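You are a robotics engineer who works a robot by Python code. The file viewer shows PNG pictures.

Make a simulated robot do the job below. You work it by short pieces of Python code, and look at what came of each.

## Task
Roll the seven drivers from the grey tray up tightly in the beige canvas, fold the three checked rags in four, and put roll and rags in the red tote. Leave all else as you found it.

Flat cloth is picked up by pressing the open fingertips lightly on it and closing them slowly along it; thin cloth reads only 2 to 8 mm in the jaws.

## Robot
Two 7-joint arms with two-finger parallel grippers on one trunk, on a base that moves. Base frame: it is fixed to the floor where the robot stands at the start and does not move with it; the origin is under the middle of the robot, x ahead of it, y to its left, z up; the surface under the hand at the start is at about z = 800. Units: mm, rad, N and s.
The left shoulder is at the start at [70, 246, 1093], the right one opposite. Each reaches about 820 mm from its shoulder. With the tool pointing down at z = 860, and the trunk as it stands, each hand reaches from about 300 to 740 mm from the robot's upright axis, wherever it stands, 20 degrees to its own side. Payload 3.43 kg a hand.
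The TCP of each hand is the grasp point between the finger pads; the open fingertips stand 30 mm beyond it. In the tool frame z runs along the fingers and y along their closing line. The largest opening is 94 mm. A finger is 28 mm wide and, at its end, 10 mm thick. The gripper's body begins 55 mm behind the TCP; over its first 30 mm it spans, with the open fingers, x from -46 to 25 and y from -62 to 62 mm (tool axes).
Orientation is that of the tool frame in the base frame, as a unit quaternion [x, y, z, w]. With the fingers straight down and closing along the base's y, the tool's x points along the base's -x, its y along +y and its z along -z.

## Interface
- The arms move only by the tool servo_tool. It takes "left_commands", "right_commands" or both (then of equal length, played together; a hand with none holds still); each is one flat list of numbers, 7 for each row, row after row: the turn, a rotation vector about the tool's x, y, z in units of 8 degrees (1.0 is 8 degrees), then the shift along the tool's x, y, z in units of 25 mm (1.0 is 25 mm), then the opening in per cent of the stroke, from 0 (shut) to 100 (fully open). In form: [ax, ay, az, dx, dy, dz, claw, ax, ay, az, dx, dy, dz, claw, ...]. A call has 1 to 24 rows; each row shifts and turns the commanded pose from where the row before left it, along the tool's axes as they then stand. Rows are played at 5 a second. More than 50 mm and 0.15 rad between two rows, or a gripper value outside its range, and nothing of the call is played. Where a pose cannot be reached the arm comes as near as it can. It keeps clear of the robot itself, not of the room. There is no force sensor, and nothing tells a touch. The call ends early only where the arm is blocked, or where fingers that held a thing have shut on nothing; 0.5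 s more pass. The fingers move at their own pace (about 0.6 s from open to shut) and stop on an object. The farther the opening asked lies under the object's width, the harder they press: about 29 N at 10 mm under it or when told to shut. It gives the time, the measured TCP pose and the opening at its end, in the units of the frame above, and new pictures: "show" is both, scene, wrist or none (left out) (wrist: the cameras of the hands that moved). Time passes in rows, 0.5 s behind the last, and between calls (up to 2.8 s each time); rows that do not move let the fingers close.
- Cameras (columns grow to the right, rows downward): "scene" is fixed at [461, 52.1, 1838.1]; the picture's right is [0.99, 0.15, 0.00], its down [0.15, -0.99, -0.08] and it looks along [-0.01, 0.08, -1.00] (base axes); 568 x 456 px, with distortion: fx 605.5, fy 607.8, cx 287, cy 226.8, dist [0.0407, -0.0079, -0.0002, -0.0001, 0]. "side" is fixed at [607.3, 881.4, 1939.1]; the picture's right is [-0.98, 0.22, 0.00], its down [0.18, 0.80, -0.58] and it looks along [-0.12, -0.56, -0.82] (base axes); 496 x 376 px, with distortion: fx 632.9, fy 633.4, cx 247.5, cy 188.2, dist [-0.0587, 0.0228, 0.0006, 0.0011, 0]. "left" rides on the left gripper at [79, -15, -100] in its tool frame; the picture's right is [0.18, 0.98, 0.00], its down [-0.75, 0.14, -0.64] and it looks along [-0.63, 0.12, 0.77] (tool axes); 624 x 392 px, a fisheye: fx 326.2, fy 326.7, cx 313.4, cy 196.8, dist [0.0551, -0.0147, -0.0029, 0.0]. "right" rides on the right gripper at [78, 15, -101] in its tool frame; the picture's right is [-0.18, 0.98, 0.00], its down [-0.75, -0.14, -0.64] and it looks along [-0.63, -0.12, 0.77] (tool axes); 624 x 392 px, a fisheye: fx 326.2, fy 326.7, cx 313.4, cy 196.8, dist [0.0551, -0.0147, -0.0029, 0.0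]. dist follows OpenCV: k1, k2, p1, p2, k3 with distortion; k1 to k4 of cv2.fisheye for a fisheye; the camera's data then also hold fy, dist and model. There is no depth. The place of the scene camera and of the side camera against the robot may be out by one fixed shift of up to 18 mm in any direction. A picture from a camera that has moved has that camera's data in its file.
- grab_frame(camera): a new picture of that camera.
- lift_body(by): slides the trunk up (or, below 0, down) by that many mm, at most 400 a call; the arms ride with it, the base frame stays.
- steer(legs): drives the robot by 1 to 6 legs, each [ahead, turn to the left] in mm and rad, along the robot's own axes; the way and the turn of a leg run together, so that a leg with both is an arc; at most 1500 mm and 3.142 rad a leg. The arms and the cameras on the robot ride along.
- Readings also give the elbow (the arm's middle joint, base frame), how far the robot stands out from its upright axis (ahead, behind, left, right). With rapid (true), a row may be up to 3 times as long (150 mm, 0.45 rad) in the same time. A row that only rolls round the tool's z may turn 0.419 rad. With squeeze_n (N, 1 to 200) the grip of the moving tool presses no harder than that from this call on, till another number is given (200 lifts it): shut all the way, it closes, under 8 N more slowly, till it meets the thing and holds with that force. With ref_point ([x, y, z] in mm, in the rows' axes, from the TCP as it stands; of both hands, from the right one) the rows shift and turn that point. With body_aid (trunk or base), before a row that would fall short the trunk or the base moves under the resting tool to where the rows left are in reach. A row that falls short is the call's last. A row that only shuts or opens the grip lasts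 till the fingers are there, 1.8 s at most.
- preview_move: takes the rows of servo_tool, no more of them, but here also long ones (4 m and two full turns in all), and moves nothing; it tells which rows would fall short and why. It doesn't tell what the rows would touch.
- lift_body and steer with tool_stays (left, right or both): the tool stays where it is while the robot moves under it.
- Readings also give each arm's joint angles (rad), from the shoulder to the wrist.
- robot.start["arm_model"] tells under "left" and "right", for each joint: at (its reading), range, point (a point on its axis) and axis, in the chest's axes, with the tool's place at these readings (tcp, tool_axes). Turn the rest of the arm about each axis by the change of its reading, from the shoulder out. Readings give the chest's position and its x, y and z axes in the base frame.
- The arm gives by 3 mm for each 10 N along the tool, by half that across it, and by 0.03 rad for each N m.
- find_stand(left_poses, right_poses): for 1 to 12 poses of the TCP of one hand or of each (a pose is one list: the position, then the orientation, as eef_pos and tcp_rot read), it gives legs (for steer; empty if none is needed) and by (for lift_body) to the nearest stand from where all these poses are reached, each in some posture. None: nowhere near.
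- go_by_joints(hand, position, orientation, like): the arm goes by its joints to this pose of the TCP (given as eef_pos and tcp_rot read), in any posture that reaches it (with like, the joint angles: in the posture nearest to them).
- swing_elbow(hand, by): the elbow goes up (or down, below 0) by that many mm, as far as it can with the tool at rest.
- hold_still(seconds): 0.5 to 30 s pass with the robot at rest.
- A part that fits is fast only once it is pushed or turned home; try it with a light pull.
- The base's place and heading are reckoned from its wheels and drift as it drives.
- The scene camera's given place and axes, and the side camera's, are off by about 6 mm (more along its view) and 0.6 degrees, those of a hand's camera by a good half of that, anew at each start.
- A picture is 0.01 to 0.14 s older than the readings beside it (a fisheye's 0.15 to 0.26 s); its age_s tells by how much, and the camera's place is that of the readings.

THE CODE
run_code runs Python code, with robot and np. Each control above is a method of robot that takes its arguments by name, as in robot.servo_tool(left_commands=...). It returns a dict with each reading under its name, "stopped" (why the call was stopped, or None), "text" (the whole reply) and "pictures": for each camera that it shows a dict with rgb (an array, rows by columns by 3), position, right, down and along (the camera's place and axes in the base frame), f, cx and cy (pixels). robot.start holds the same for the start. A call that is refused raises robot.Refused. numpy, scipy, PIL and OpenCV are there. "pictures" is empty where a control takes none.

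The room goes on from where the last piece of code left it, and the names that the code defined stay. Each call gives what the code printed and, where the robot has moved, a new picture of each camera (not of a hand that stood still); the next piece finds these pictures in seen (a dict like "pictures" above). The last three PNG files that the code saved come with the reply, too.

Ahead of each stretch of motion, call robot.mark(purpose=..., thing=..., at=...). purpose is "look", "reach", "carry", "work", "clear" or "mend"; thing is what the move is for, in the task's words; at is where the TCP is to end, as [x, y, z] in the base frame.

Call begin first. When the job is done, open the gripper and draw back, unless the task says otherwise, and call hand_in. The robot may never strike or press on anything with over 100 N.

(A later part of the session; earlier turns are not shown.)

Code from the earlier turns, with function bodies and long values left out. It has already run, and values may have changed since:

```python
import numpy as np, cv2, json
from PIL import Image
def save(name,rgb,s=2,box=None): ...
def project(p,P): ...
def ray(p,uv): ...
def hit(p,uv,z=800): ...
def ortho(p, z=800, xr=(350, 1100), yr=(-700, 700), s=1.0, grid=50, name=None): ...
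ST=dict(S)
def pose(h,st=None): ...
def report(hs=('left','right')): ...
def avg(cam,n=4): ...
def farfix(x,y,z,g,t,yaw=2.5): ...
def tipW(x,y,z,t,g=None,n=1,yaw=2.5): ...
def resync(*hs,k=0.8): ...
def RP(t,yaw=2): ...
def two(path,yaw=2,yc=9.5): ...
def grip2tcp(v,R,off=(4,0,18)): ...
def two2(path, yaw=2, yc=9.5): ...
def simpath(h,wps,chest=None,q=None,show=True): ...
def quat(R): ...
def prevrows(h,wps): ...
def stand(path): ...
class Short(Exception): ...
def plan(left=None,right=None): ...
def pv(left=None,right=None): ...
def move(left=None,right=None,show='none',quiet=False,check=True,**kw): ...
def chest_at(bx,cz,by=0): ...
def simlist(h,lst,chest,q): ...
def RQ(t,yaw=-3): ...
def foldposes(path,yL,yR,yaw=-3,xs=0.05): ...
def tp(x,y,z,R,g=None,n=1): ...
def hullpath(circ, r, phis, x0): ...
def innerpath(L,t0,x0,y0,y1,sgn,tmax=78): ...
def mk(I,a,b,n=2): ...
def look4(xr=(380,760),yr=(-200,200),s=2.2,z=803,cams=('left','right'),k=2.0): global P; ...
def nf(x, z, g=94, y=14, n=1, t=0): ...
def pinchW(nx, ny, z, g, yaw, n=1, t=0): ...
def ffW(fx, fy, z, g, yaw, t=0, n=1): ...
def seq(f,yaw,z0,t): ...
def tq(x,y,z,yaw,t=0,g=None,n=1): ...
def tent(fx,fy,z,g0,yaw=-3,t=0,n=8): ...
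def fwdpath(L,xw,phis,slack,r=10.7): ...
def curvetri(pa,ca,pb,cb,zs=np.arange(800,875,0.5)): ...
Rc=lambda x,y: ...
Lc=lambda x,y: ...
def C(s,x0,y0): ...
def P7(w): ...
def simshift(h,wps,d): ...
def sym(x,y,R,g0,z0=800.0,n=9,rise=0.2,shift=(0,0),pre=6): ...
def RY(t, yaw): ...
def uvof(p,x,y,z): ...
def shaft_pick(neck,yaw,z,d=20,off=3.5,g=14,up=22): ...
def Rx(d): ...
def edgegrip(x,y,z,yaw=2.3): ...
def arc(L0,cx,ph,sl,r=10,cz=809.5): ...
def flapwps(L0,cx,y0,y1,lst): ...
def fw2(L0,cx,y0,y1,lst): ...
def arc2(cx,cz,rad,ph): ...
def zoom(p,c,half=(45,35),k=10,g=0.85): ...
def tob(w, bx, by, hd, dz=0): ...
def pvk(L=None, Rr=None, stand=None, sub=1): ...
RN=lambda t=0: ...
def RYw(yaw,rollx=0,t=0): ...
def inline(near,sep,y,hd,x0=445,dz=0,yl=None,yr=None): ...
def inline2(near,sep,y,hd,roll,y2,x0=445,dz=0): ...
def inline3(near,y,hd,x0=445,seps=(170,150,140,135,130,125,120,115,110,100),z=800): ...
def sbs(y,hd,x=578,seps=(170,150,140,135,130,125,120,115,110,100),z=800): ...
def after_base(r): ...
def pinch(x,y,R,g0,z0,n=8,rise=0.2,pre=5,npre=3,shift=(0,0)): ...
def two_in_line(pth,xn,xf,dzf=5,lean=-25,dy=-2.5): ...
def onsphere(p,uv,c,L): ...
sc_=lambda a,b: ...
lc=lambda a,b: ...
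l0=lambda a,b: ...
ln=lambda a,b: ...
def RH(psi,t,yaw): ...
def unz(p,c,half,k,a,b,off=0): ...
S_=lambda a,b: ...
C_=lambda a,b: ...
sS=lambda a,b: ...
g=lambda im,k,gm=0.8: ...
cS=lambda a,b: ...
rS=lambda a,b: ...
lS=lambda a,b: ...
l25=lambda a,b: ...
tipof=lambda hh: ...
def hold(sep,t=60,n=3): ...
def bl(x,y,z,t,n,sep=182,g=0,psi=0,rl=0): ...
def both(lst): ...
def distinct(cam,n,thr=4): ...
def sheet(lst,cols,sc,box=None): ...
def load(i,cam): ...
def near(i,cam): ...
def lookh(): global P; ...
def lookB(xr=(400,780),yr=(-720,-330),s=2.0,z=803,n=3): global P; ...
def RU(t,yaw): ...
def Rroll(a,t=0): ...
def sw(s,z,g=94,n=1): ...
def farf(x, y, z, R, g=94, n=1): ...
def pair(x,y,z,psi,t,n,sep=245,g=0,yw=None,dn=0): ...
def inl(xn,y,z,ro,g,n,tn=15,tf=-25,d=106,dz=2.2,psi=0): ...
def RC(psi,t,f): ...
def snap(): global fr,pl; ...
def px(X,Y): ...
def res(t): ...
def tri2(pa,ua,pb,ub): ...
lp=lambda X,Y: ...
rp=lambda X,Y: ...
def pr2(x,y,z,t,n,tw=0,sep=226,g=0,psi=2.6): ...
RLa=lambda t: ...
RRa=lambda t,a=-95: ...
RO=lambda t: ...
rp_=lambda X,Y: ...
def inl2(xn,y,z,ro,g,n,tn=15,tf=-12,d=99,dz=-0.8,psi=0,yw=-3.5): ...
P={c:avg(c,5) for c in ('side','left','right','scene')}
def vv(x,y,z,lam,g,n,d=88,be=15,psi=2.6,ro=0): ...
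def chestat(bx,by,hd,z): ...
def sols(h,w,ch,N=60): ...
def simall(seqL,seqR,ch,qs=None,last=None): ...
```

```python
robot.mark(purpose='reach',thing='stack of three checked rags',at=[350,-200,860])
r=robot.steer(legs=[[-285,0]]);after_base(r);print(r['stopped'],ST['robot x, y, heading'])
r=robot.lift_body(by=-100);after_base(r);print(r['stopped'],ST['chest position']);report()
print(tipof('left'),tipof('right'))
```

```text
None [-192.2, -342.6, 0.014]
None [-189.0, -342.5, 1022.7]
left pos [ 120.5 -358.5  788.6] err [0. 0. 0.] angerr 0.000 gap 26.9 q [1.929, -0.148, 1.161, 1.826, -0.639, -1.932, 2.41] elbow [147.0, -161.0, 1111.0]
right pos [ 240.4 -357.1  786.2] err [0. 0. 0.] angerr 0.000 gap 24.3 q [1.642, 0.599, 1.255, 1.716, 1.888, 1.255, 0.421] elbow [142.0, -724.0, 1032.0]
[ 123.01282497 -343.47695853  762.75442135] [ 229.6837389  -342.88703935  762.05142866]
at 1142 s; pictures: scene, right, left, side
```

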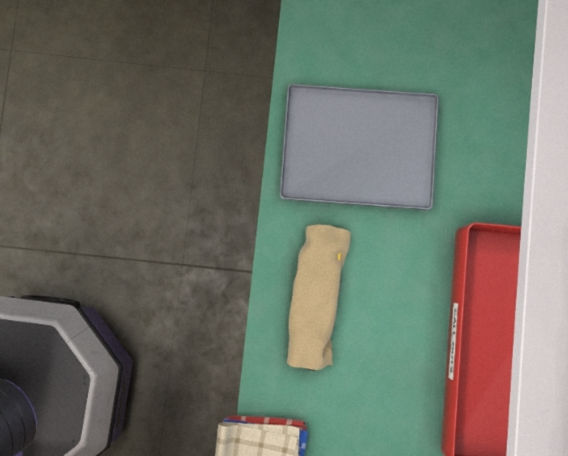

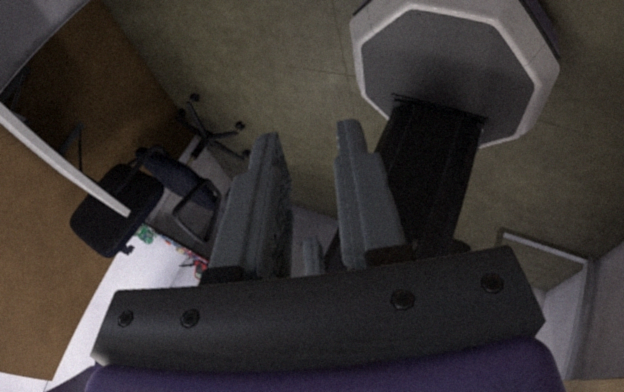

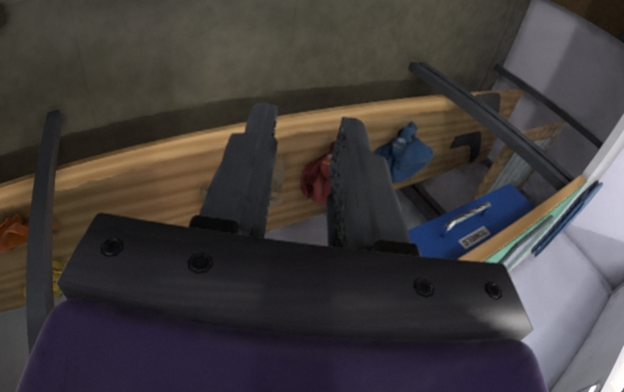

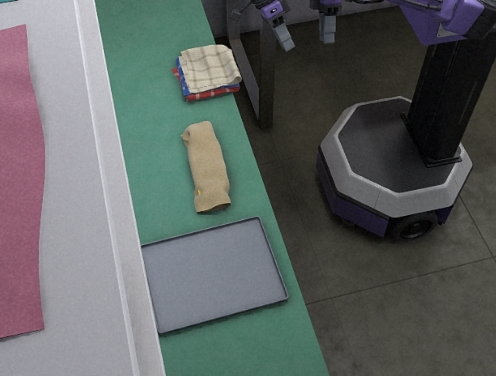

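```python
L=[tp(215,-235,800,Rx(5)@Rroll(140,22),50,7)];Rr=[tp(285,-350,805,Rx(22)@Rroll(-45,10),50,7)]
a,b=vv(350,-243,835,62,68,8,d=92);L+=[a];Rr+=[b]
L2,R2=both([vv(400,-243,826,62,68,2),vv(422,-243,810,62,0,2),vv(412,-243,900,58,0,2),vv(425,-243,1010,42,0,2)])
print(pv(L,Rr));print(pvk(L+L2,Rr+R2,sub=4))
simpath('left',L+L2);simpath('right',Rr+R2)
```

```text
every row is in reach
every row is in reach
left [ 204. -237.  828.] err 0.0 0.000 [ 1.76  0.72  1.34  2.34 -1.36 -1.81  1.49] elbow [ 109.   77. 1060.] wrist [ 133. -253. 1003.]
left [ 322. -190.  849.] err 0.0 0.000 [ 1.66  1.08  1.17  2.35 -2.63 -1.13  0.44] elbow [  34.  150. 1026.] wrist [ 158. -149.  935.]
left [ 372. -192.  840.] err 0.0 0.000 [ 1.65  0.98  1.18  2.16 -2.64 -1.02  0.41] elbow [  58.  132. 1027.] wrist [ 208. -151.  926.]
left [ 394. -192.  824.] err 0.2 0.000 [ 1.62  0.93  1.18  2.06 -2.69 -0.96  0.41] elbow [  70.  123. 1021.] wrist [ 230. -151.  910.]
left [ 385. -192.  915.] err 0.0 0.000 [ 1.88  0.97  1.21  2.14 -2.22 -1.01  0.19] elbow [  54.  131. 1070.] wrist [ 227. -150. 1013.]
left [ 403. -192. 1032.] err 0.0 0.000 [ 2.14  0.84  1.3   1.83 -1.32 -1.2  -0.24] elbow [  59.  103. 1133.] wrist [ 278. -149. 1168.]
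right [ 280. -361.  832.] err 0.0 0.000 [1.96 0.61 1.11 1.97 1.45 0.97 1.87] elbow [ 126. -727. 1107.] wrist [ 247. -431. 1006.]
right [ 327. -298.  849.] err 0.0 0.000 [ 1.62  0.42  1.26  2.05 -0.09  1.44  3.  ] elbow [ 162. -677. 1028.] wrist [ 167. -354.  935.]
right [ 377. -296.  840.] err 0.0 0.000 [ 1.59  0.4   1.28  1.87 -0.03  1.27  3.  ] elbow [ 164. -670. 1019.] wrist [ 217. -352.  926.]
right [ 399. -296.  824.] err 0.0 0.000 [ 1.54  0.38  1.29  1.78 -0.04  1.2   3.  ] elbow [ 165. -665. 1005.] wrist [ 239. -352.  910.]
right [ 390. -296.  915.] err 0.0 0.000 [1.89 0.38 1.23 1.85 0.38 1.15 2.99] elbow [ 154. -665. 1101.] wrist [ 237. -352. 1013.]
right [ 408. -296. 1032.] err 0.0 0.000 [2.22 0.29 1.21 1.54 1.31 1.07 2.49] elbow [ 120. -641. 1186.] wrist [ 287. -350. 1168.]
at 1142 s; pictures: scene, side
```

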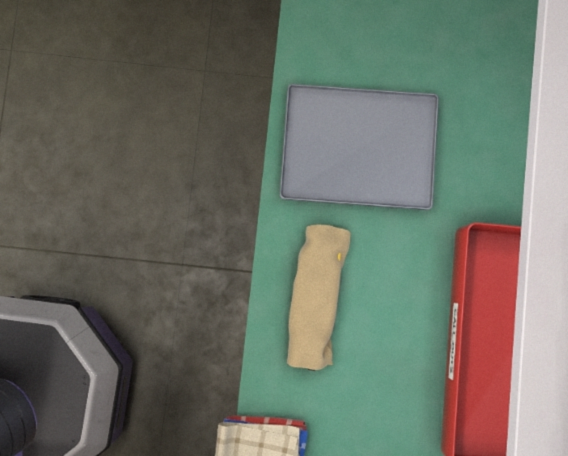

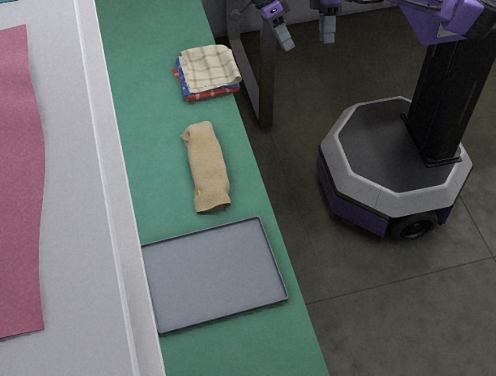

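```python
move(left=L,right=Rr);resync('left','right',k=0.5)
P={c:avg(c,5) for c in ('side','left','right','scene')}
Image.fromarray(np.rot90(g(P['left']['rgb'],1,0.8),1).copy()).resize((392*2,624*2),Image.BICUBIC).save('l.png')
Image.fromarray(np.rot90(g(P['right']['rgb'],1,0.8),-1).copy()).resize((392*2,624*2),Image.BICUBIC).save('r.png')
print(P['left']['position'],P['right']['position'])
```

```text
rows 16 t 1146.1
left pos [ 320.8 -189.8  848.5] err [-1.2  0.7 -0.1] angerr 0.004 gap 69.0 q [1.669, 1.084, 1.161, 2.353, -2.639, -1.134, 0.449] elbow [33.0, 150.0, 1026.0]
right pos [ 326.4 -297.5  847.5] err [-0.5  0.4 -1.1] angerr 0.002 gap 68.3 q [1.62, 0.424, 1.264, 2.049, -0.101, 1.442, 3.004] elbow [162.0, -677.0, 1027.0]
[241.16458819 -95.8031493  877.92791788] [ 258.08175599 -400.42624319  868.29162673]
at 1146 s; pictures: scene, right, left, side, l.png, r.png
```

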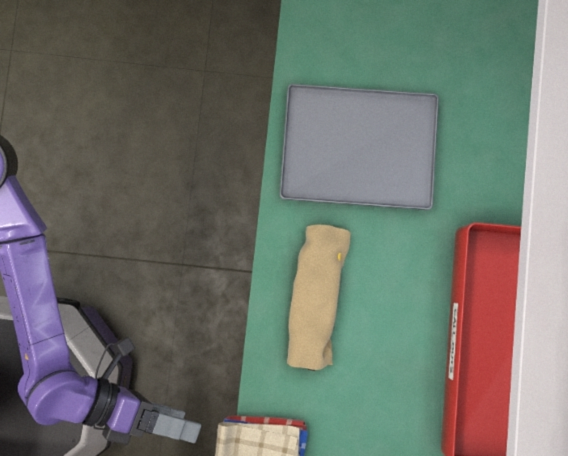

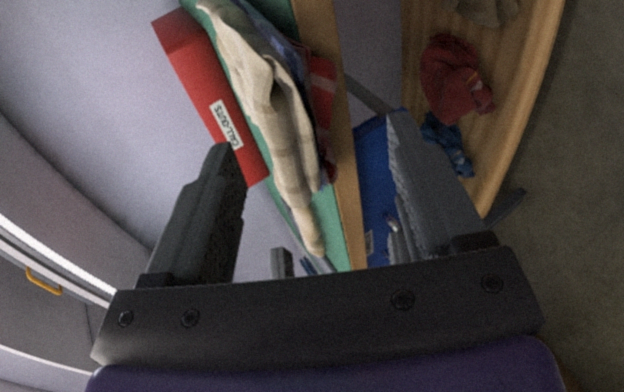

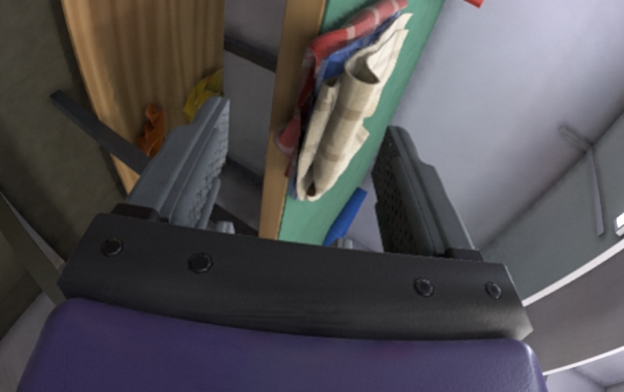

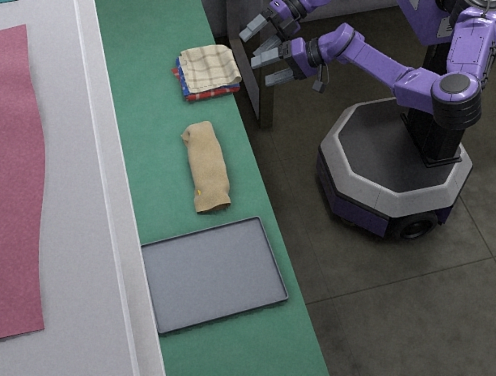

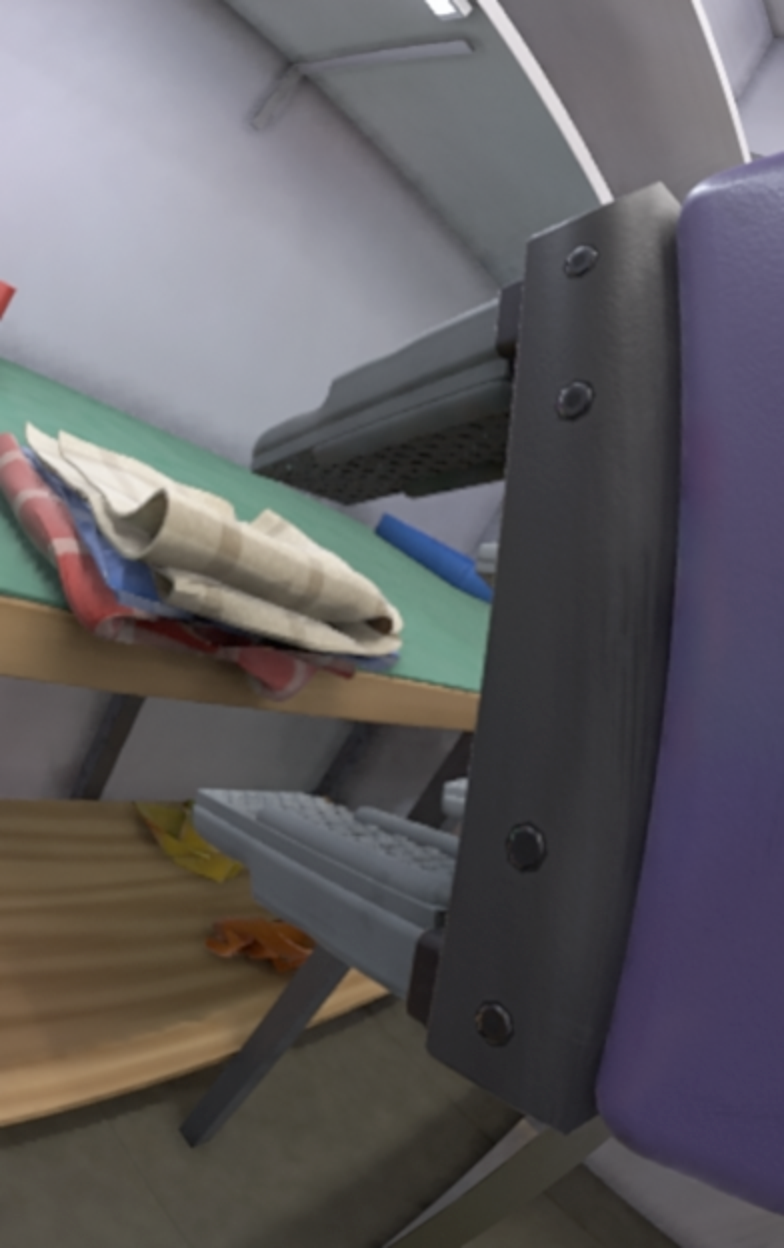

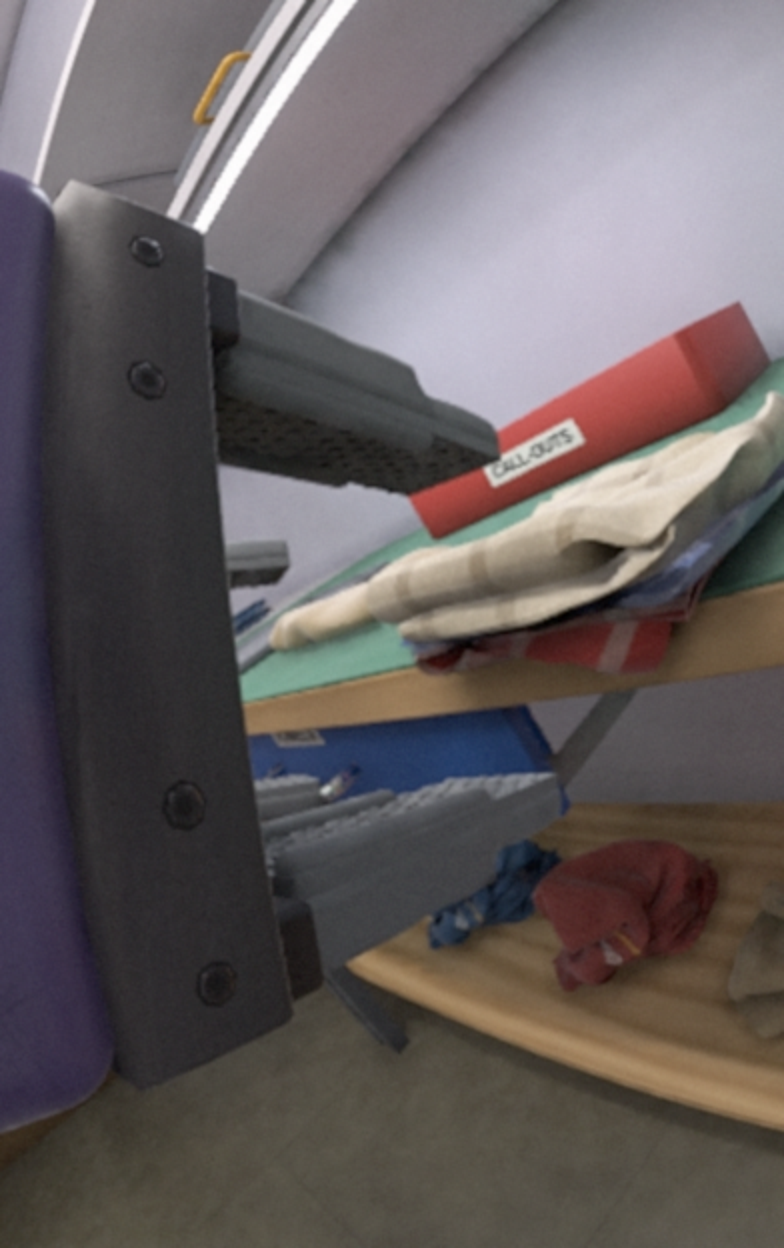

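```python
P['left']=avg('left',10);P['right']=avg('right',14)
def upr(p,k,box,rot,gam=0.75):
    x0,y0,x1,y1=box;a=np.rot90(g(p['rgb'],1,gam)[y0:y1,x0:x1],rot).copy()
    return Image.fromarray(a).resize((a.shape[1]*k,a.shape[0]*k),Image.BICUBIC)
bl_=(250,0,420,240);br_=(200,20,380,270)
upr(P['left'],7,bl_,1).save('l.png');upr(P['right'],7,br_,-1).save('r.png')
# pixel maps
lq=lambda X,Y:(bl_[2]-0.5-Y/7,X/7-0.5+bl_[1])
rq=lambda X,Y:(br_[0]-0.5+Y/7,br_[3]-0.5-X/7)
def edgeline(p,rows,c0,c1):
    im=p['rgb'].astype(float);out=[]
    for v in rows:
        s=im[v,c0:c1,1]-im[v,c0:c1,0];k=np.where(np.diff(np.sign(s))!=0)[0]
        if len(k)==1:
            k=k[0];u=c0+k+s[k]/(s[k]-s[k+1]);out.append(hit(p,np.array([[u,v]]),800)[:2])
    return np.round(out,1)
print(edgeline(P['left'],[2,8,14,20,26],310,335));print(edgeline(P['left'],[210,220,230],270,295));print(edgeline(P['right'],[2,10,20,30],283,310));print(edgeline(P['right'],[220,240,260],325,360))
```

```text
[[ 413.4 -158.7]
 [ 413.8 -162.6]
 [ 414.1 -166.5]
 [ 414.2 -170.5]
 [ 414.1 -174.5]]
[[ 421.8 -377.2]
 [ 423.  -398.2]
 [ 423.4 -420.5]]
[[ 419.5 -326.6]
 [ 419.3 -321.6]
 [ 419.4 -315.2]
 [ 418.8 -308.7]]
[[412.9 -89.1]
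 [411.  -40.4]
 [409.2  23.2]]
at 1146 s; pictures: l.png, r.png
```

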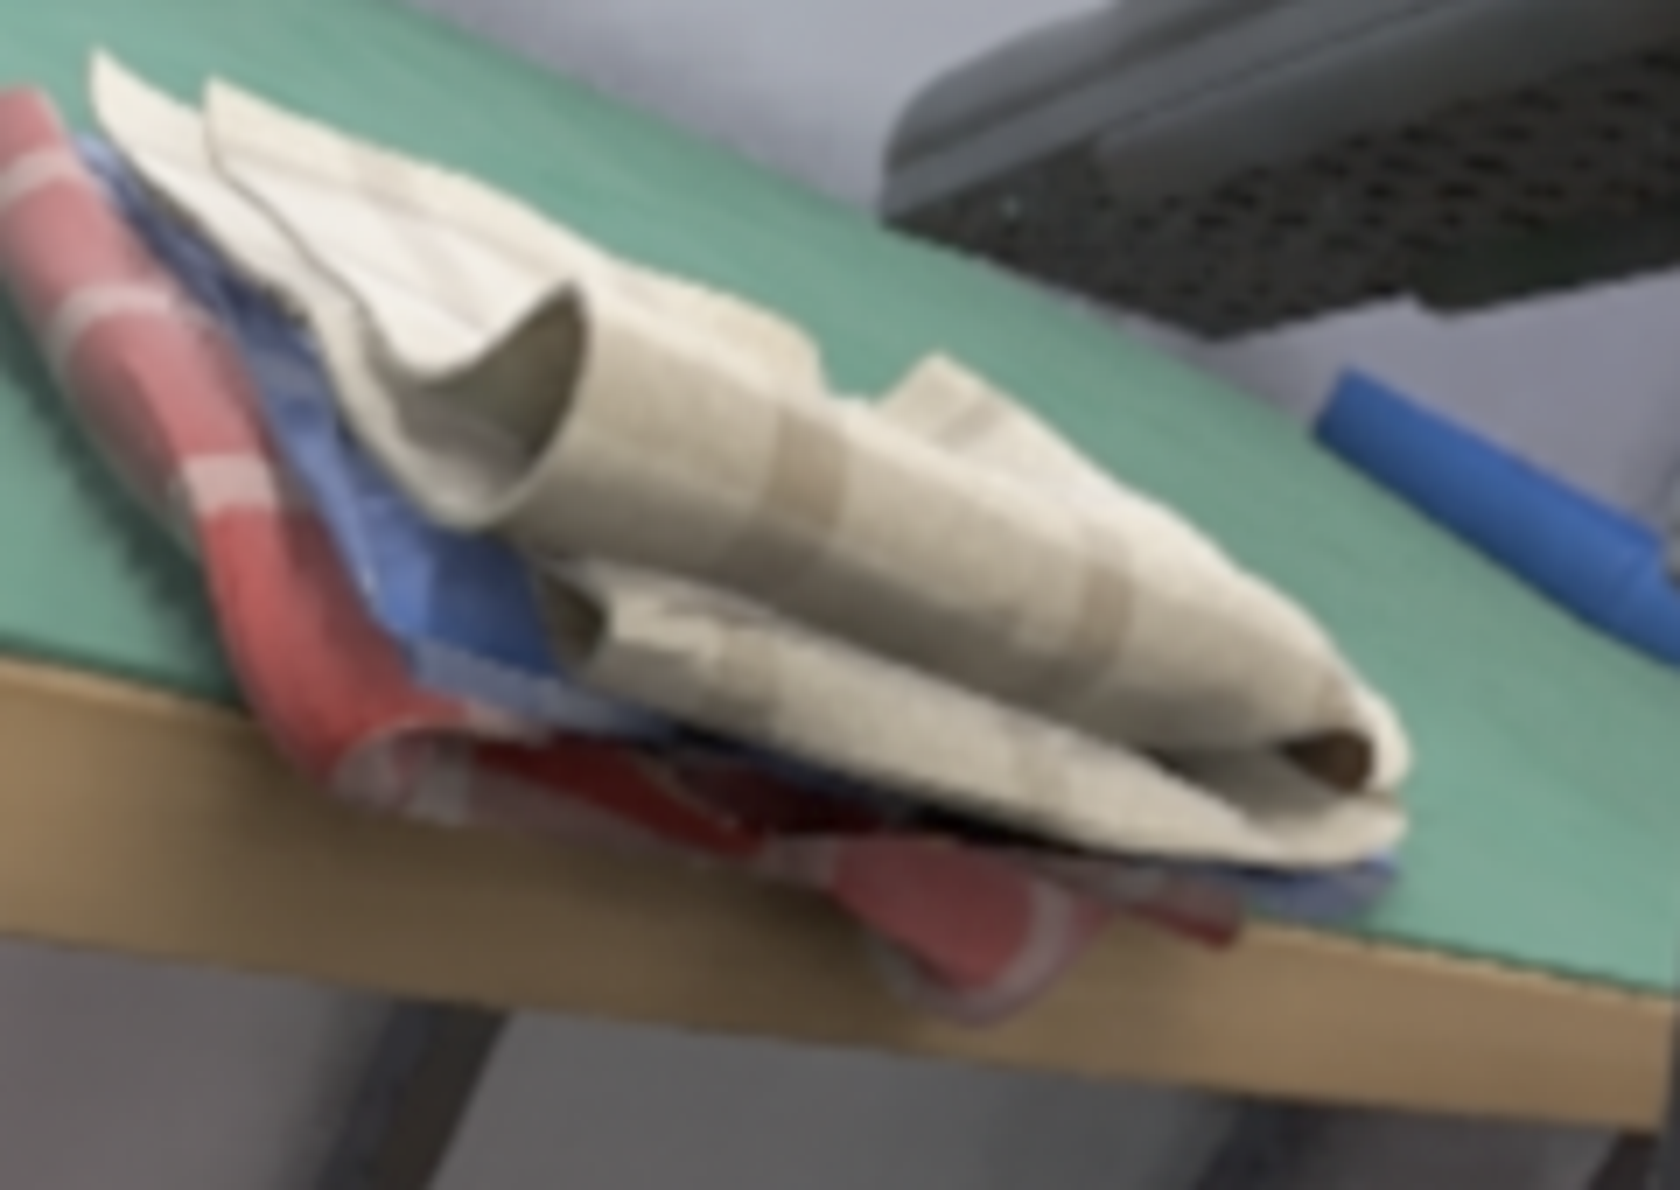

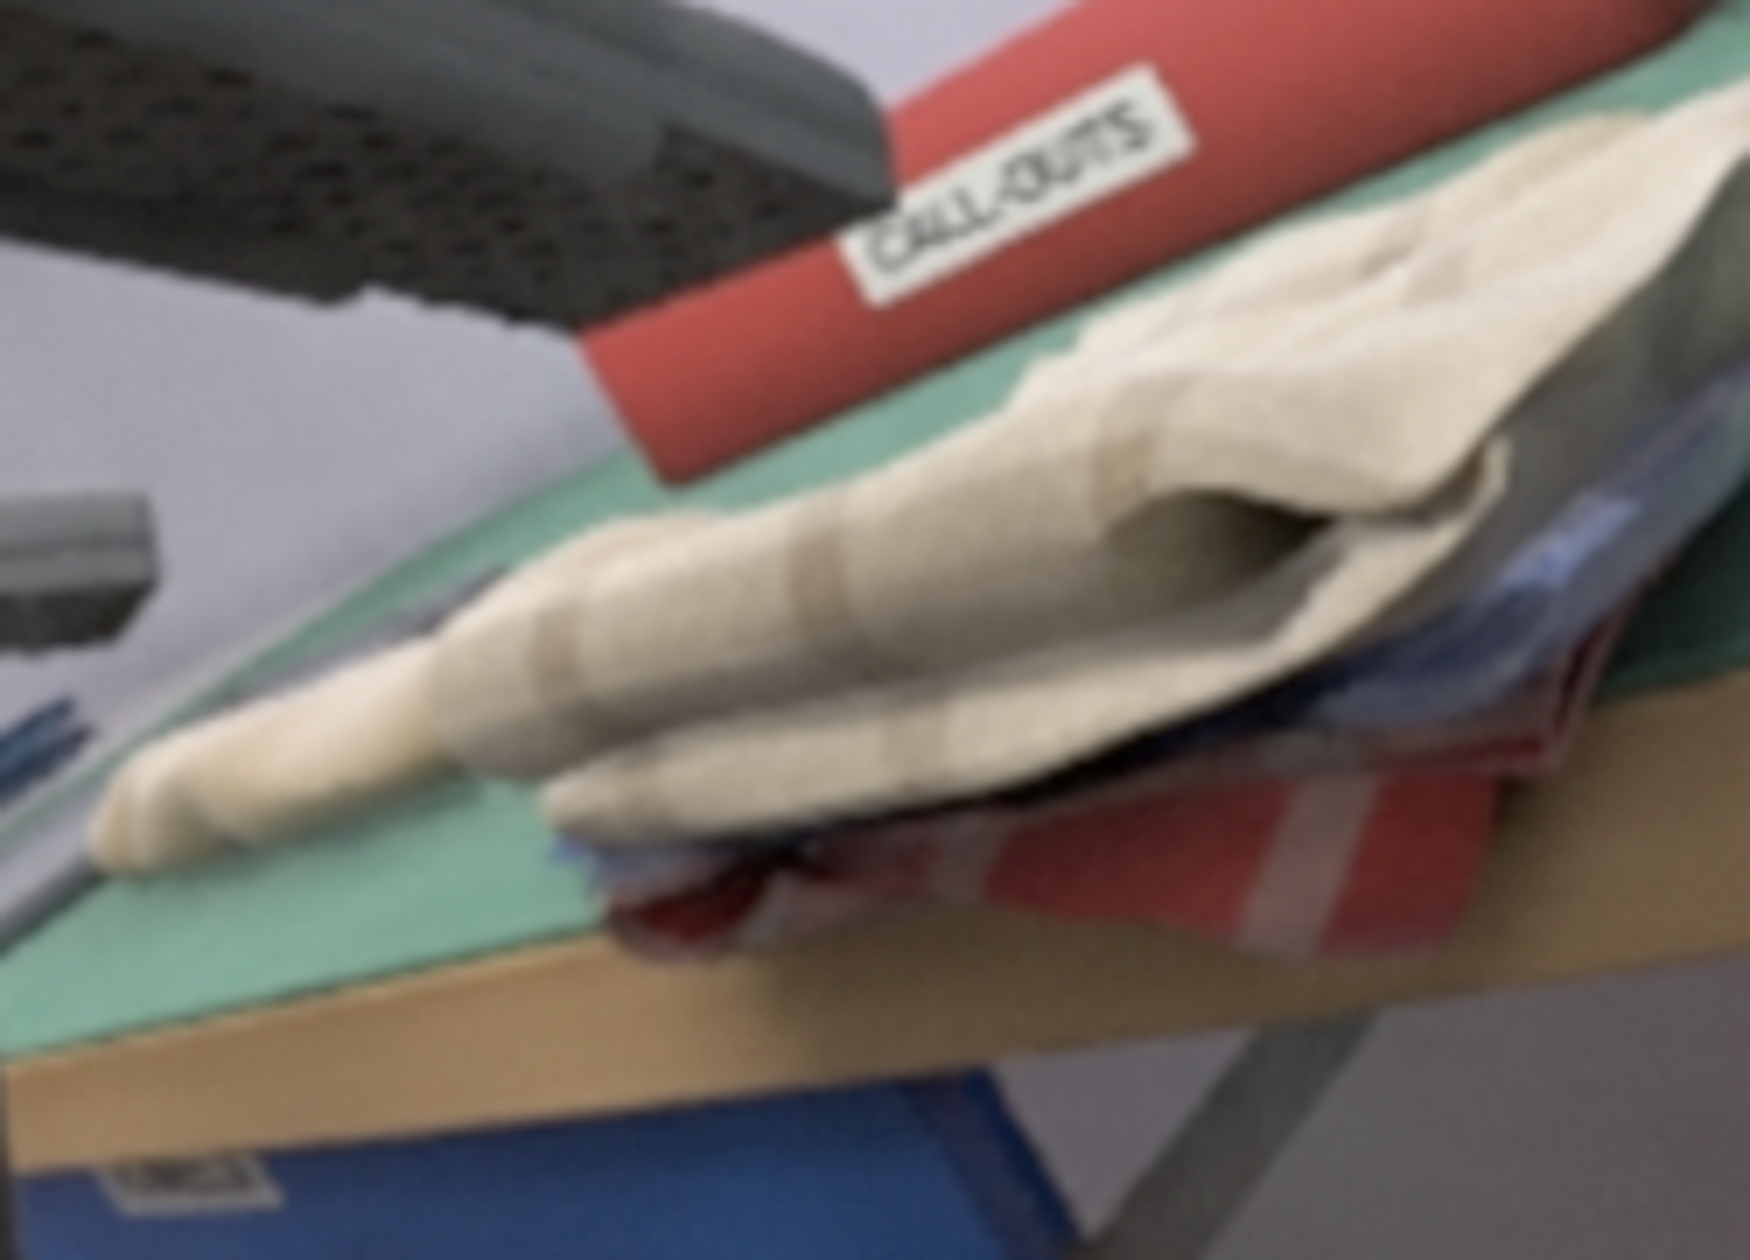

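```python
for nm,a,b in [('cream fin L',(578,280),(436,640)),('cream low L',(610,600),(545,790)),('blue L',(412,660),(548,845)),('red L',(335,790),(610,930)),('red droop R',(1060,990),(1450,940)),('red droop line',(985,1010),(1275,945)),('red up R',(1235,940),(1555,770)),('blue R',(1395,870),(1630,505)),('cream R',(1405,820),(1495,440)),('cream fin line1',(810,420),(560,610)),('cream fin line2',(1105,555),(815,500)),('cream fin line3',(1330,680),(1125,420)),('cream low line2',(1040,790),(915,760))]:
    print(nm,tri2(P['left'],lq(*a),P['right'],rq(*b)))
print('droop left start',[np.round((lambda d,o:o+d*(x-o[0])/d[0])(ray(P['right'],np.array([rq(990,895)]))[0],np.array(P['right']['position']))) for x in (400,410)])
```

```text
cream fin L (array([ 399.1, -183.5,  847.4]), np.float64(2.2))
cream low L (array([ 392.9, -195.6,  826.8]), np.float64(1.0))
blue L (array([ 396.8, -183.4,  817.6]), np.float64(4.1))
red L (array([ 398.3, -182.6,  804.6]), np.float64(4.8))
red droop R (array([ 407.6, -285.1,  788.5]), np.float64(4.7))
red droop line (array([ 403.1, -269.3,  789.9]), np.float64(0.8))
red up R (array([ 404.6, -303.8,  802.2]), np.float64(2.0))
blue R (array([ 402.6, -320.3,  819.6]), np.float64(3.0))
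cream R (array([ 400.4, -313.6,  827.4]), np.float64(3.9))
cream fin line1 (array([ 397.7, -208.6,  844.6]), np.float64(0.9))
cream fin line2 (array([ 399.6, -248.3,  843.5]), np.float64(1.4))
cream fin line3 (array([ 398.2, -285.7,  840. ]), np.float64(1.8))
cream low line2 (array([ 393.1, -250.1,  819.9]), np.float64(0.2))
droop left start [array([ 400., -242.,  802.]), array([ 410., -231.,  797.])]
at 1146 s; pictures: none, as the robot has not moved
```

```python
def lowv(x,y,z,lam,gq,n,gc=None,d=82,be=17,psi=2.1):
    # x,y,z: middle between the two lower fingers' pad edges; gq: opening for the geometry
    out=[]
    for w in vv(x,y,z,lam,gq,n,d=d,be=be,psi=psi):
        c=w['R'][:,1]*np.sign(w['R'][2,1]);out.append(dict(w,p=w['p']+c*gq/2,g=gq if gc is None else gc))
    return tuple(out)
xe=416.9;yc=-242
sq=[lowv(xe-30,yc,779,64,78,5),lowv(xe-5.3,yc,779,64,78,4)]
L,Rr=both(sq);print(pv(L,Rr))
robot.mark(purpose='reach',thing='stack of three checked rags',at=np.round(L[-1]['p']).tolist())
move(left=L,right=Rr)
P={c:avg(c,6) for c in ('left','right')}
a=np.array(upr(P['left'],4,(190,0,470,240),1));b=np.array(upr(P['right'],4,(160,20,440,260),-1))
Image.fromarray(np.hstack([a,b])).save('c.png')
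```

```text
every row is in reach
rows 9 t 1148.4
left pos [ 401.  -192.3  826.3] err [-0.1  0.3 -0.3] angerr 0.002 gap 78.2 q [1.627, 0.935, 1.162, 2.039, -2.77, -0.881, 0.415] elbow [68.0, 125.0, 1021.0]
right pos [ 404.3 -291.6  826.2] err [-0.4  0.5 -0.4] angerr 0.003 gap 77.8 q [1.3, 0.415, 1.531, 1.765, -0.161, 1.213, 2.793] elbow [152.0, -673.0, 946.0]
at 1148 s; pictures: scene, right, left, side, c.png
```

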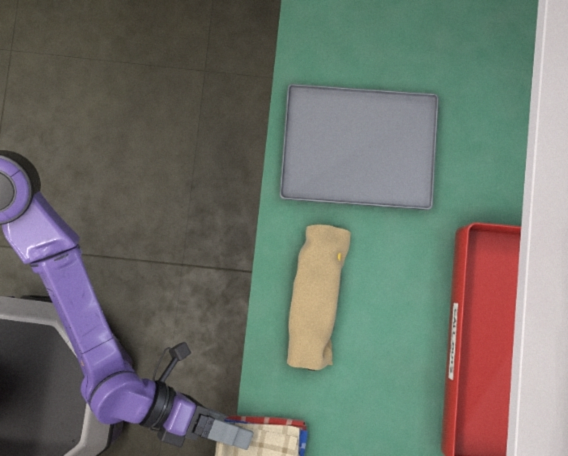

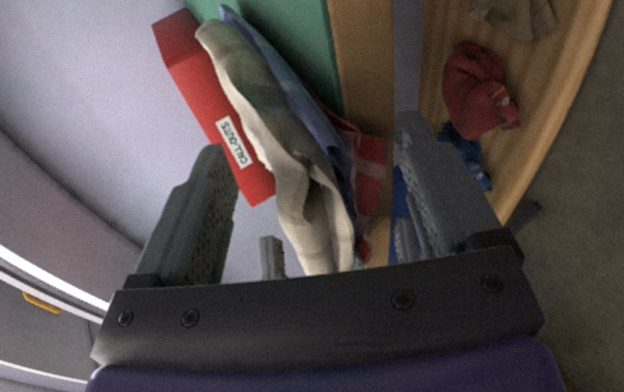

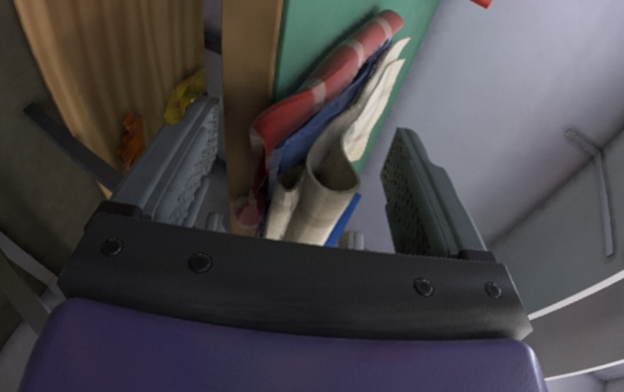

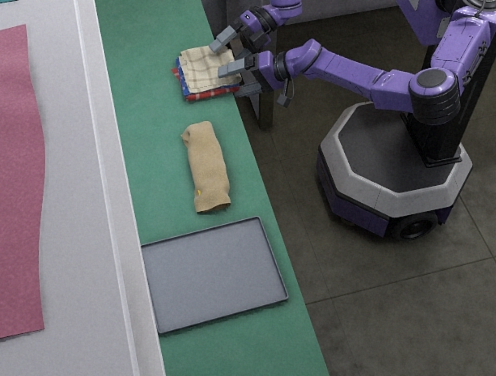

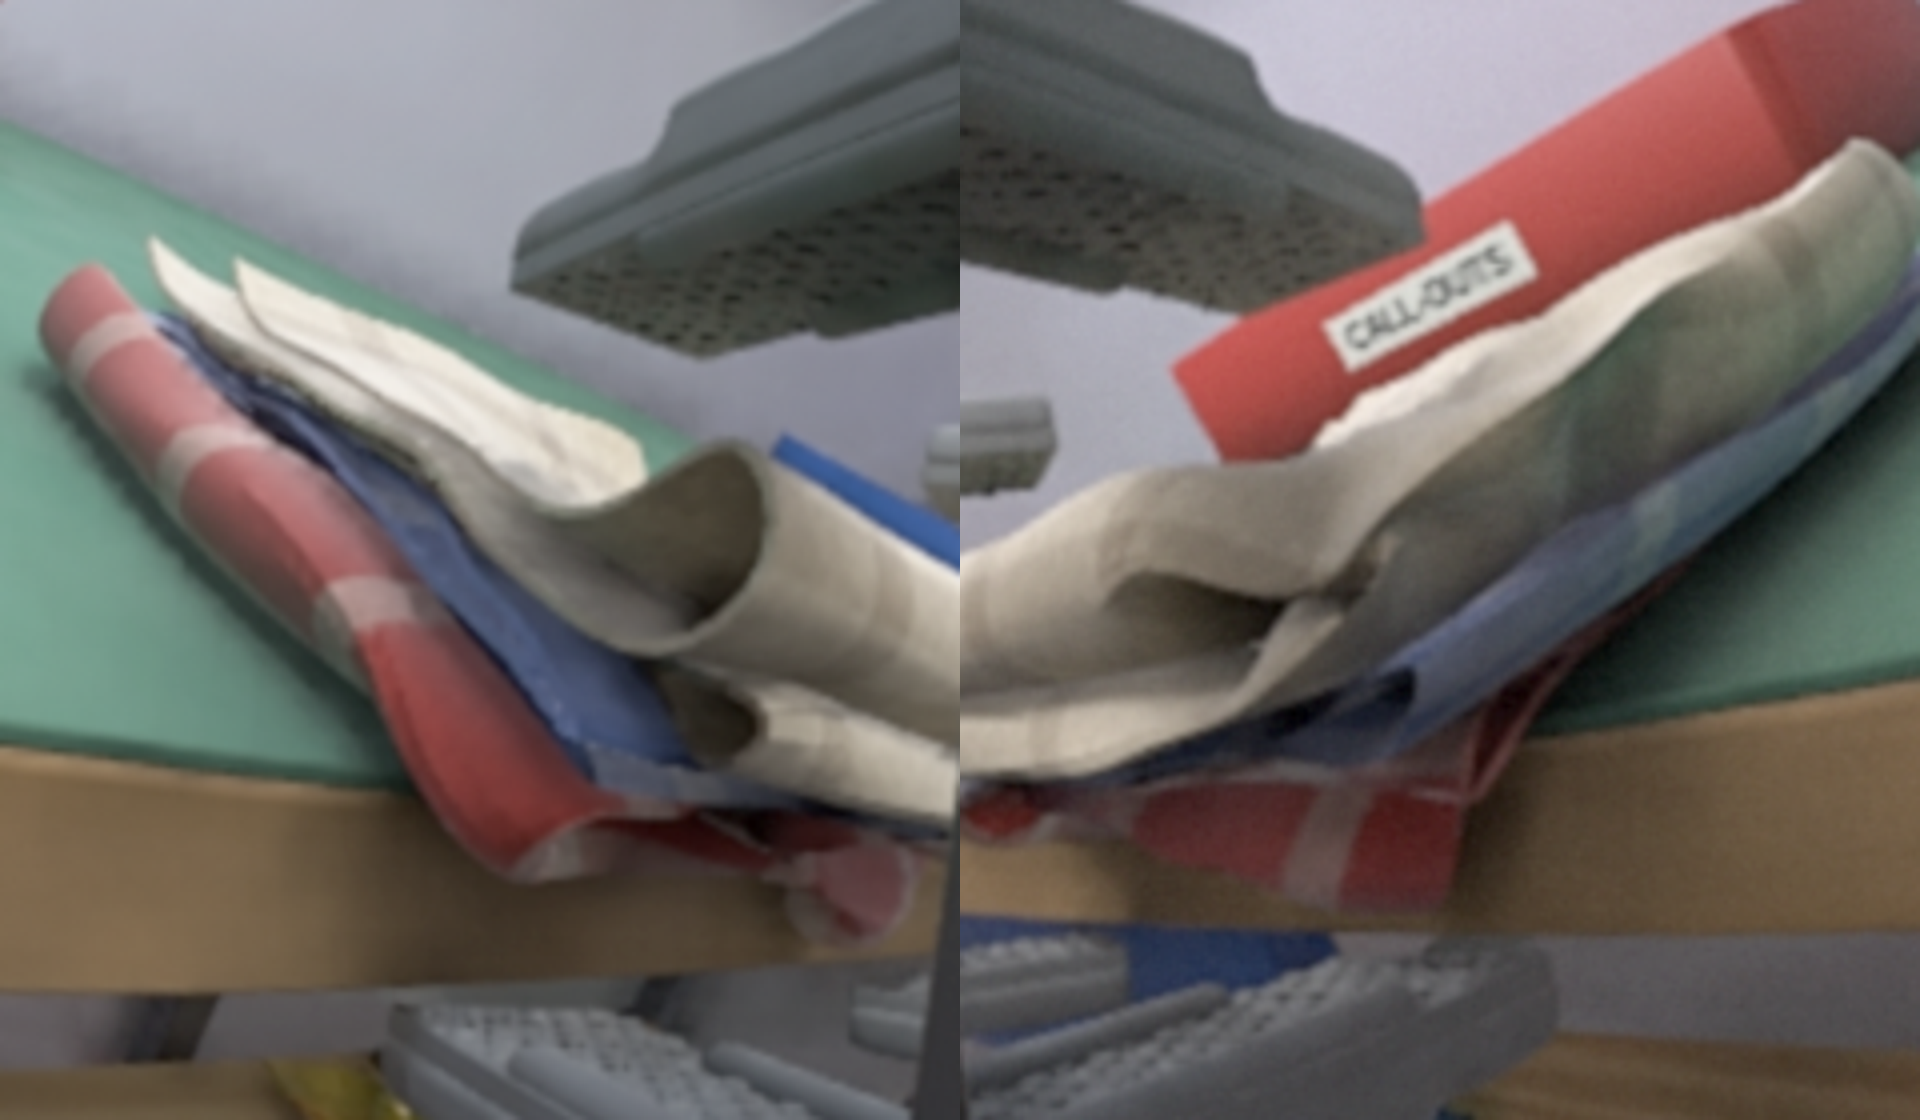

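```python
print(edgeline(P['left'],[5,25,45,65,85],262,300));print(edgeline(P['right'],[5,25,45,65,85,105],312,352))
for h in ('left','right'):
    p,R=pose(h);c=R[:,1]*np.sign(R[2,1]);t=p+30*R[:,2]-c*ST[h+'_finger_gap']/2
    print(h,np.round(t+14*R[:,0],1),np.round(t-14*R[:,0],1))
    for s in (14,-14): print(np.round(project(P[h],(t+s*R[:,0])[None]),1))
def face(p,rows,c0,c1):
    im=p['rgb'].astype(float);out=[]
    for v in rows:
        s=im[v,c0:c1,0]-im[v,c0:c1,2]-18;k=np.where(np.diff(np.sign(s))!=0)[0]
        if len(k)==1:
            k=k[0];u=c0+k+s[k]/(s[k]-s[k+1]);d=ray(p,np.array([[u,v]]))[0];o=np.array(p['position'])
            tt=(416.9-0.0365*(o[1]+242)-o[0])/(d[0]+0.0365*d[1]);out.append(o+tt*d)
    return np.round(out,1)
print(face(P['left'],[5,25,45,65,85],212,235));print(face(P['right'],[30,45,65,85],382,402))
```

```text
[[ 414.7 -138.4]
 [ 415.1 -146. ]
 [ 415.  -153.9]
 [ 415.5 -162.7]
 [ 415.9 -172.2]]
[[ 422.3 -349.8]
 [ 422.1 -342.7]
 [ 421.9 -335.1]
 [ 421.8 -326.7]
 [ 421.3 -317.9]]
left [ 413.2 -187.2  776.8] [ 406.8 -214.2  780.3]
[[222.6  94.5]]
[[220.7 147.9]]
right [ 417.  -295.9  776.9] [ 408.7 -269.4  780.4]
[[395.  108.2]]
[[397.8 161.4]]
[[ 413.4 -145.8  775. ]
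 [ 413.7 -154.3  774.9]
 [ 414.  -163.3  774.8]
 [ 414.4 -172.9  775.2]
 [ 414.8 -183.5  775.3]]
[[ 420.2 -332.5  776.2]
 [ 420.  -326.1  776.3]
 [ 419.6 -317.   776.3]]
at 1148 s; pictures: none, as the robot has not moved
```

```python
xl=xe-4.8
sq=[lowv(xl,yc,791,64,70,3),lowv(xl,yc,802.5,64,52,3),lowv(xl,yc,803,64,22,5),lowv(xl,yc,803,64,17,2,gc=0),lowv(xl,yc,803,64,16,4,gc=0)]
L,Rr=both(sq)
try: move(left=L,right=Rr,squeeze_n=8)
except Short as e: print(e)
P={c:avg(c,6) for c in ('left','right','side')}
a=np.array(upr(P['left'],4,(190,0,470,240),1));b=np.array(upr(P['right'],4,(160,20,440,260),-1))
Image.fromarray(np.hstack([a,b])).save('c.png');save('a.png',P['side']['rgb'],9,(160,20,290,115))
```

```text
rows 17 t 1152.3
left pos [ 388.4 -193.1  822.2] err [ 0.4 -0.  -0.6] angerr 0.002 gap 22.2 q [1.616, 0.955, 1.157, 2.079, -2.791, -0.911, 0.438] elbow [64.0, 128.1, 1018.0]
right pos [ 391.4 -291.2  822.3] err [-0.3  1.4 -0.5] angerr 0.005 gap 21.1 q [1.236, 0.426, 1.578, 1.805, -0.208, 1.255, 2.744] elbow [146.0, -676.0, 931.0]
at 1158 s; pictures: scene, right, left, side, c.png, a.png
```

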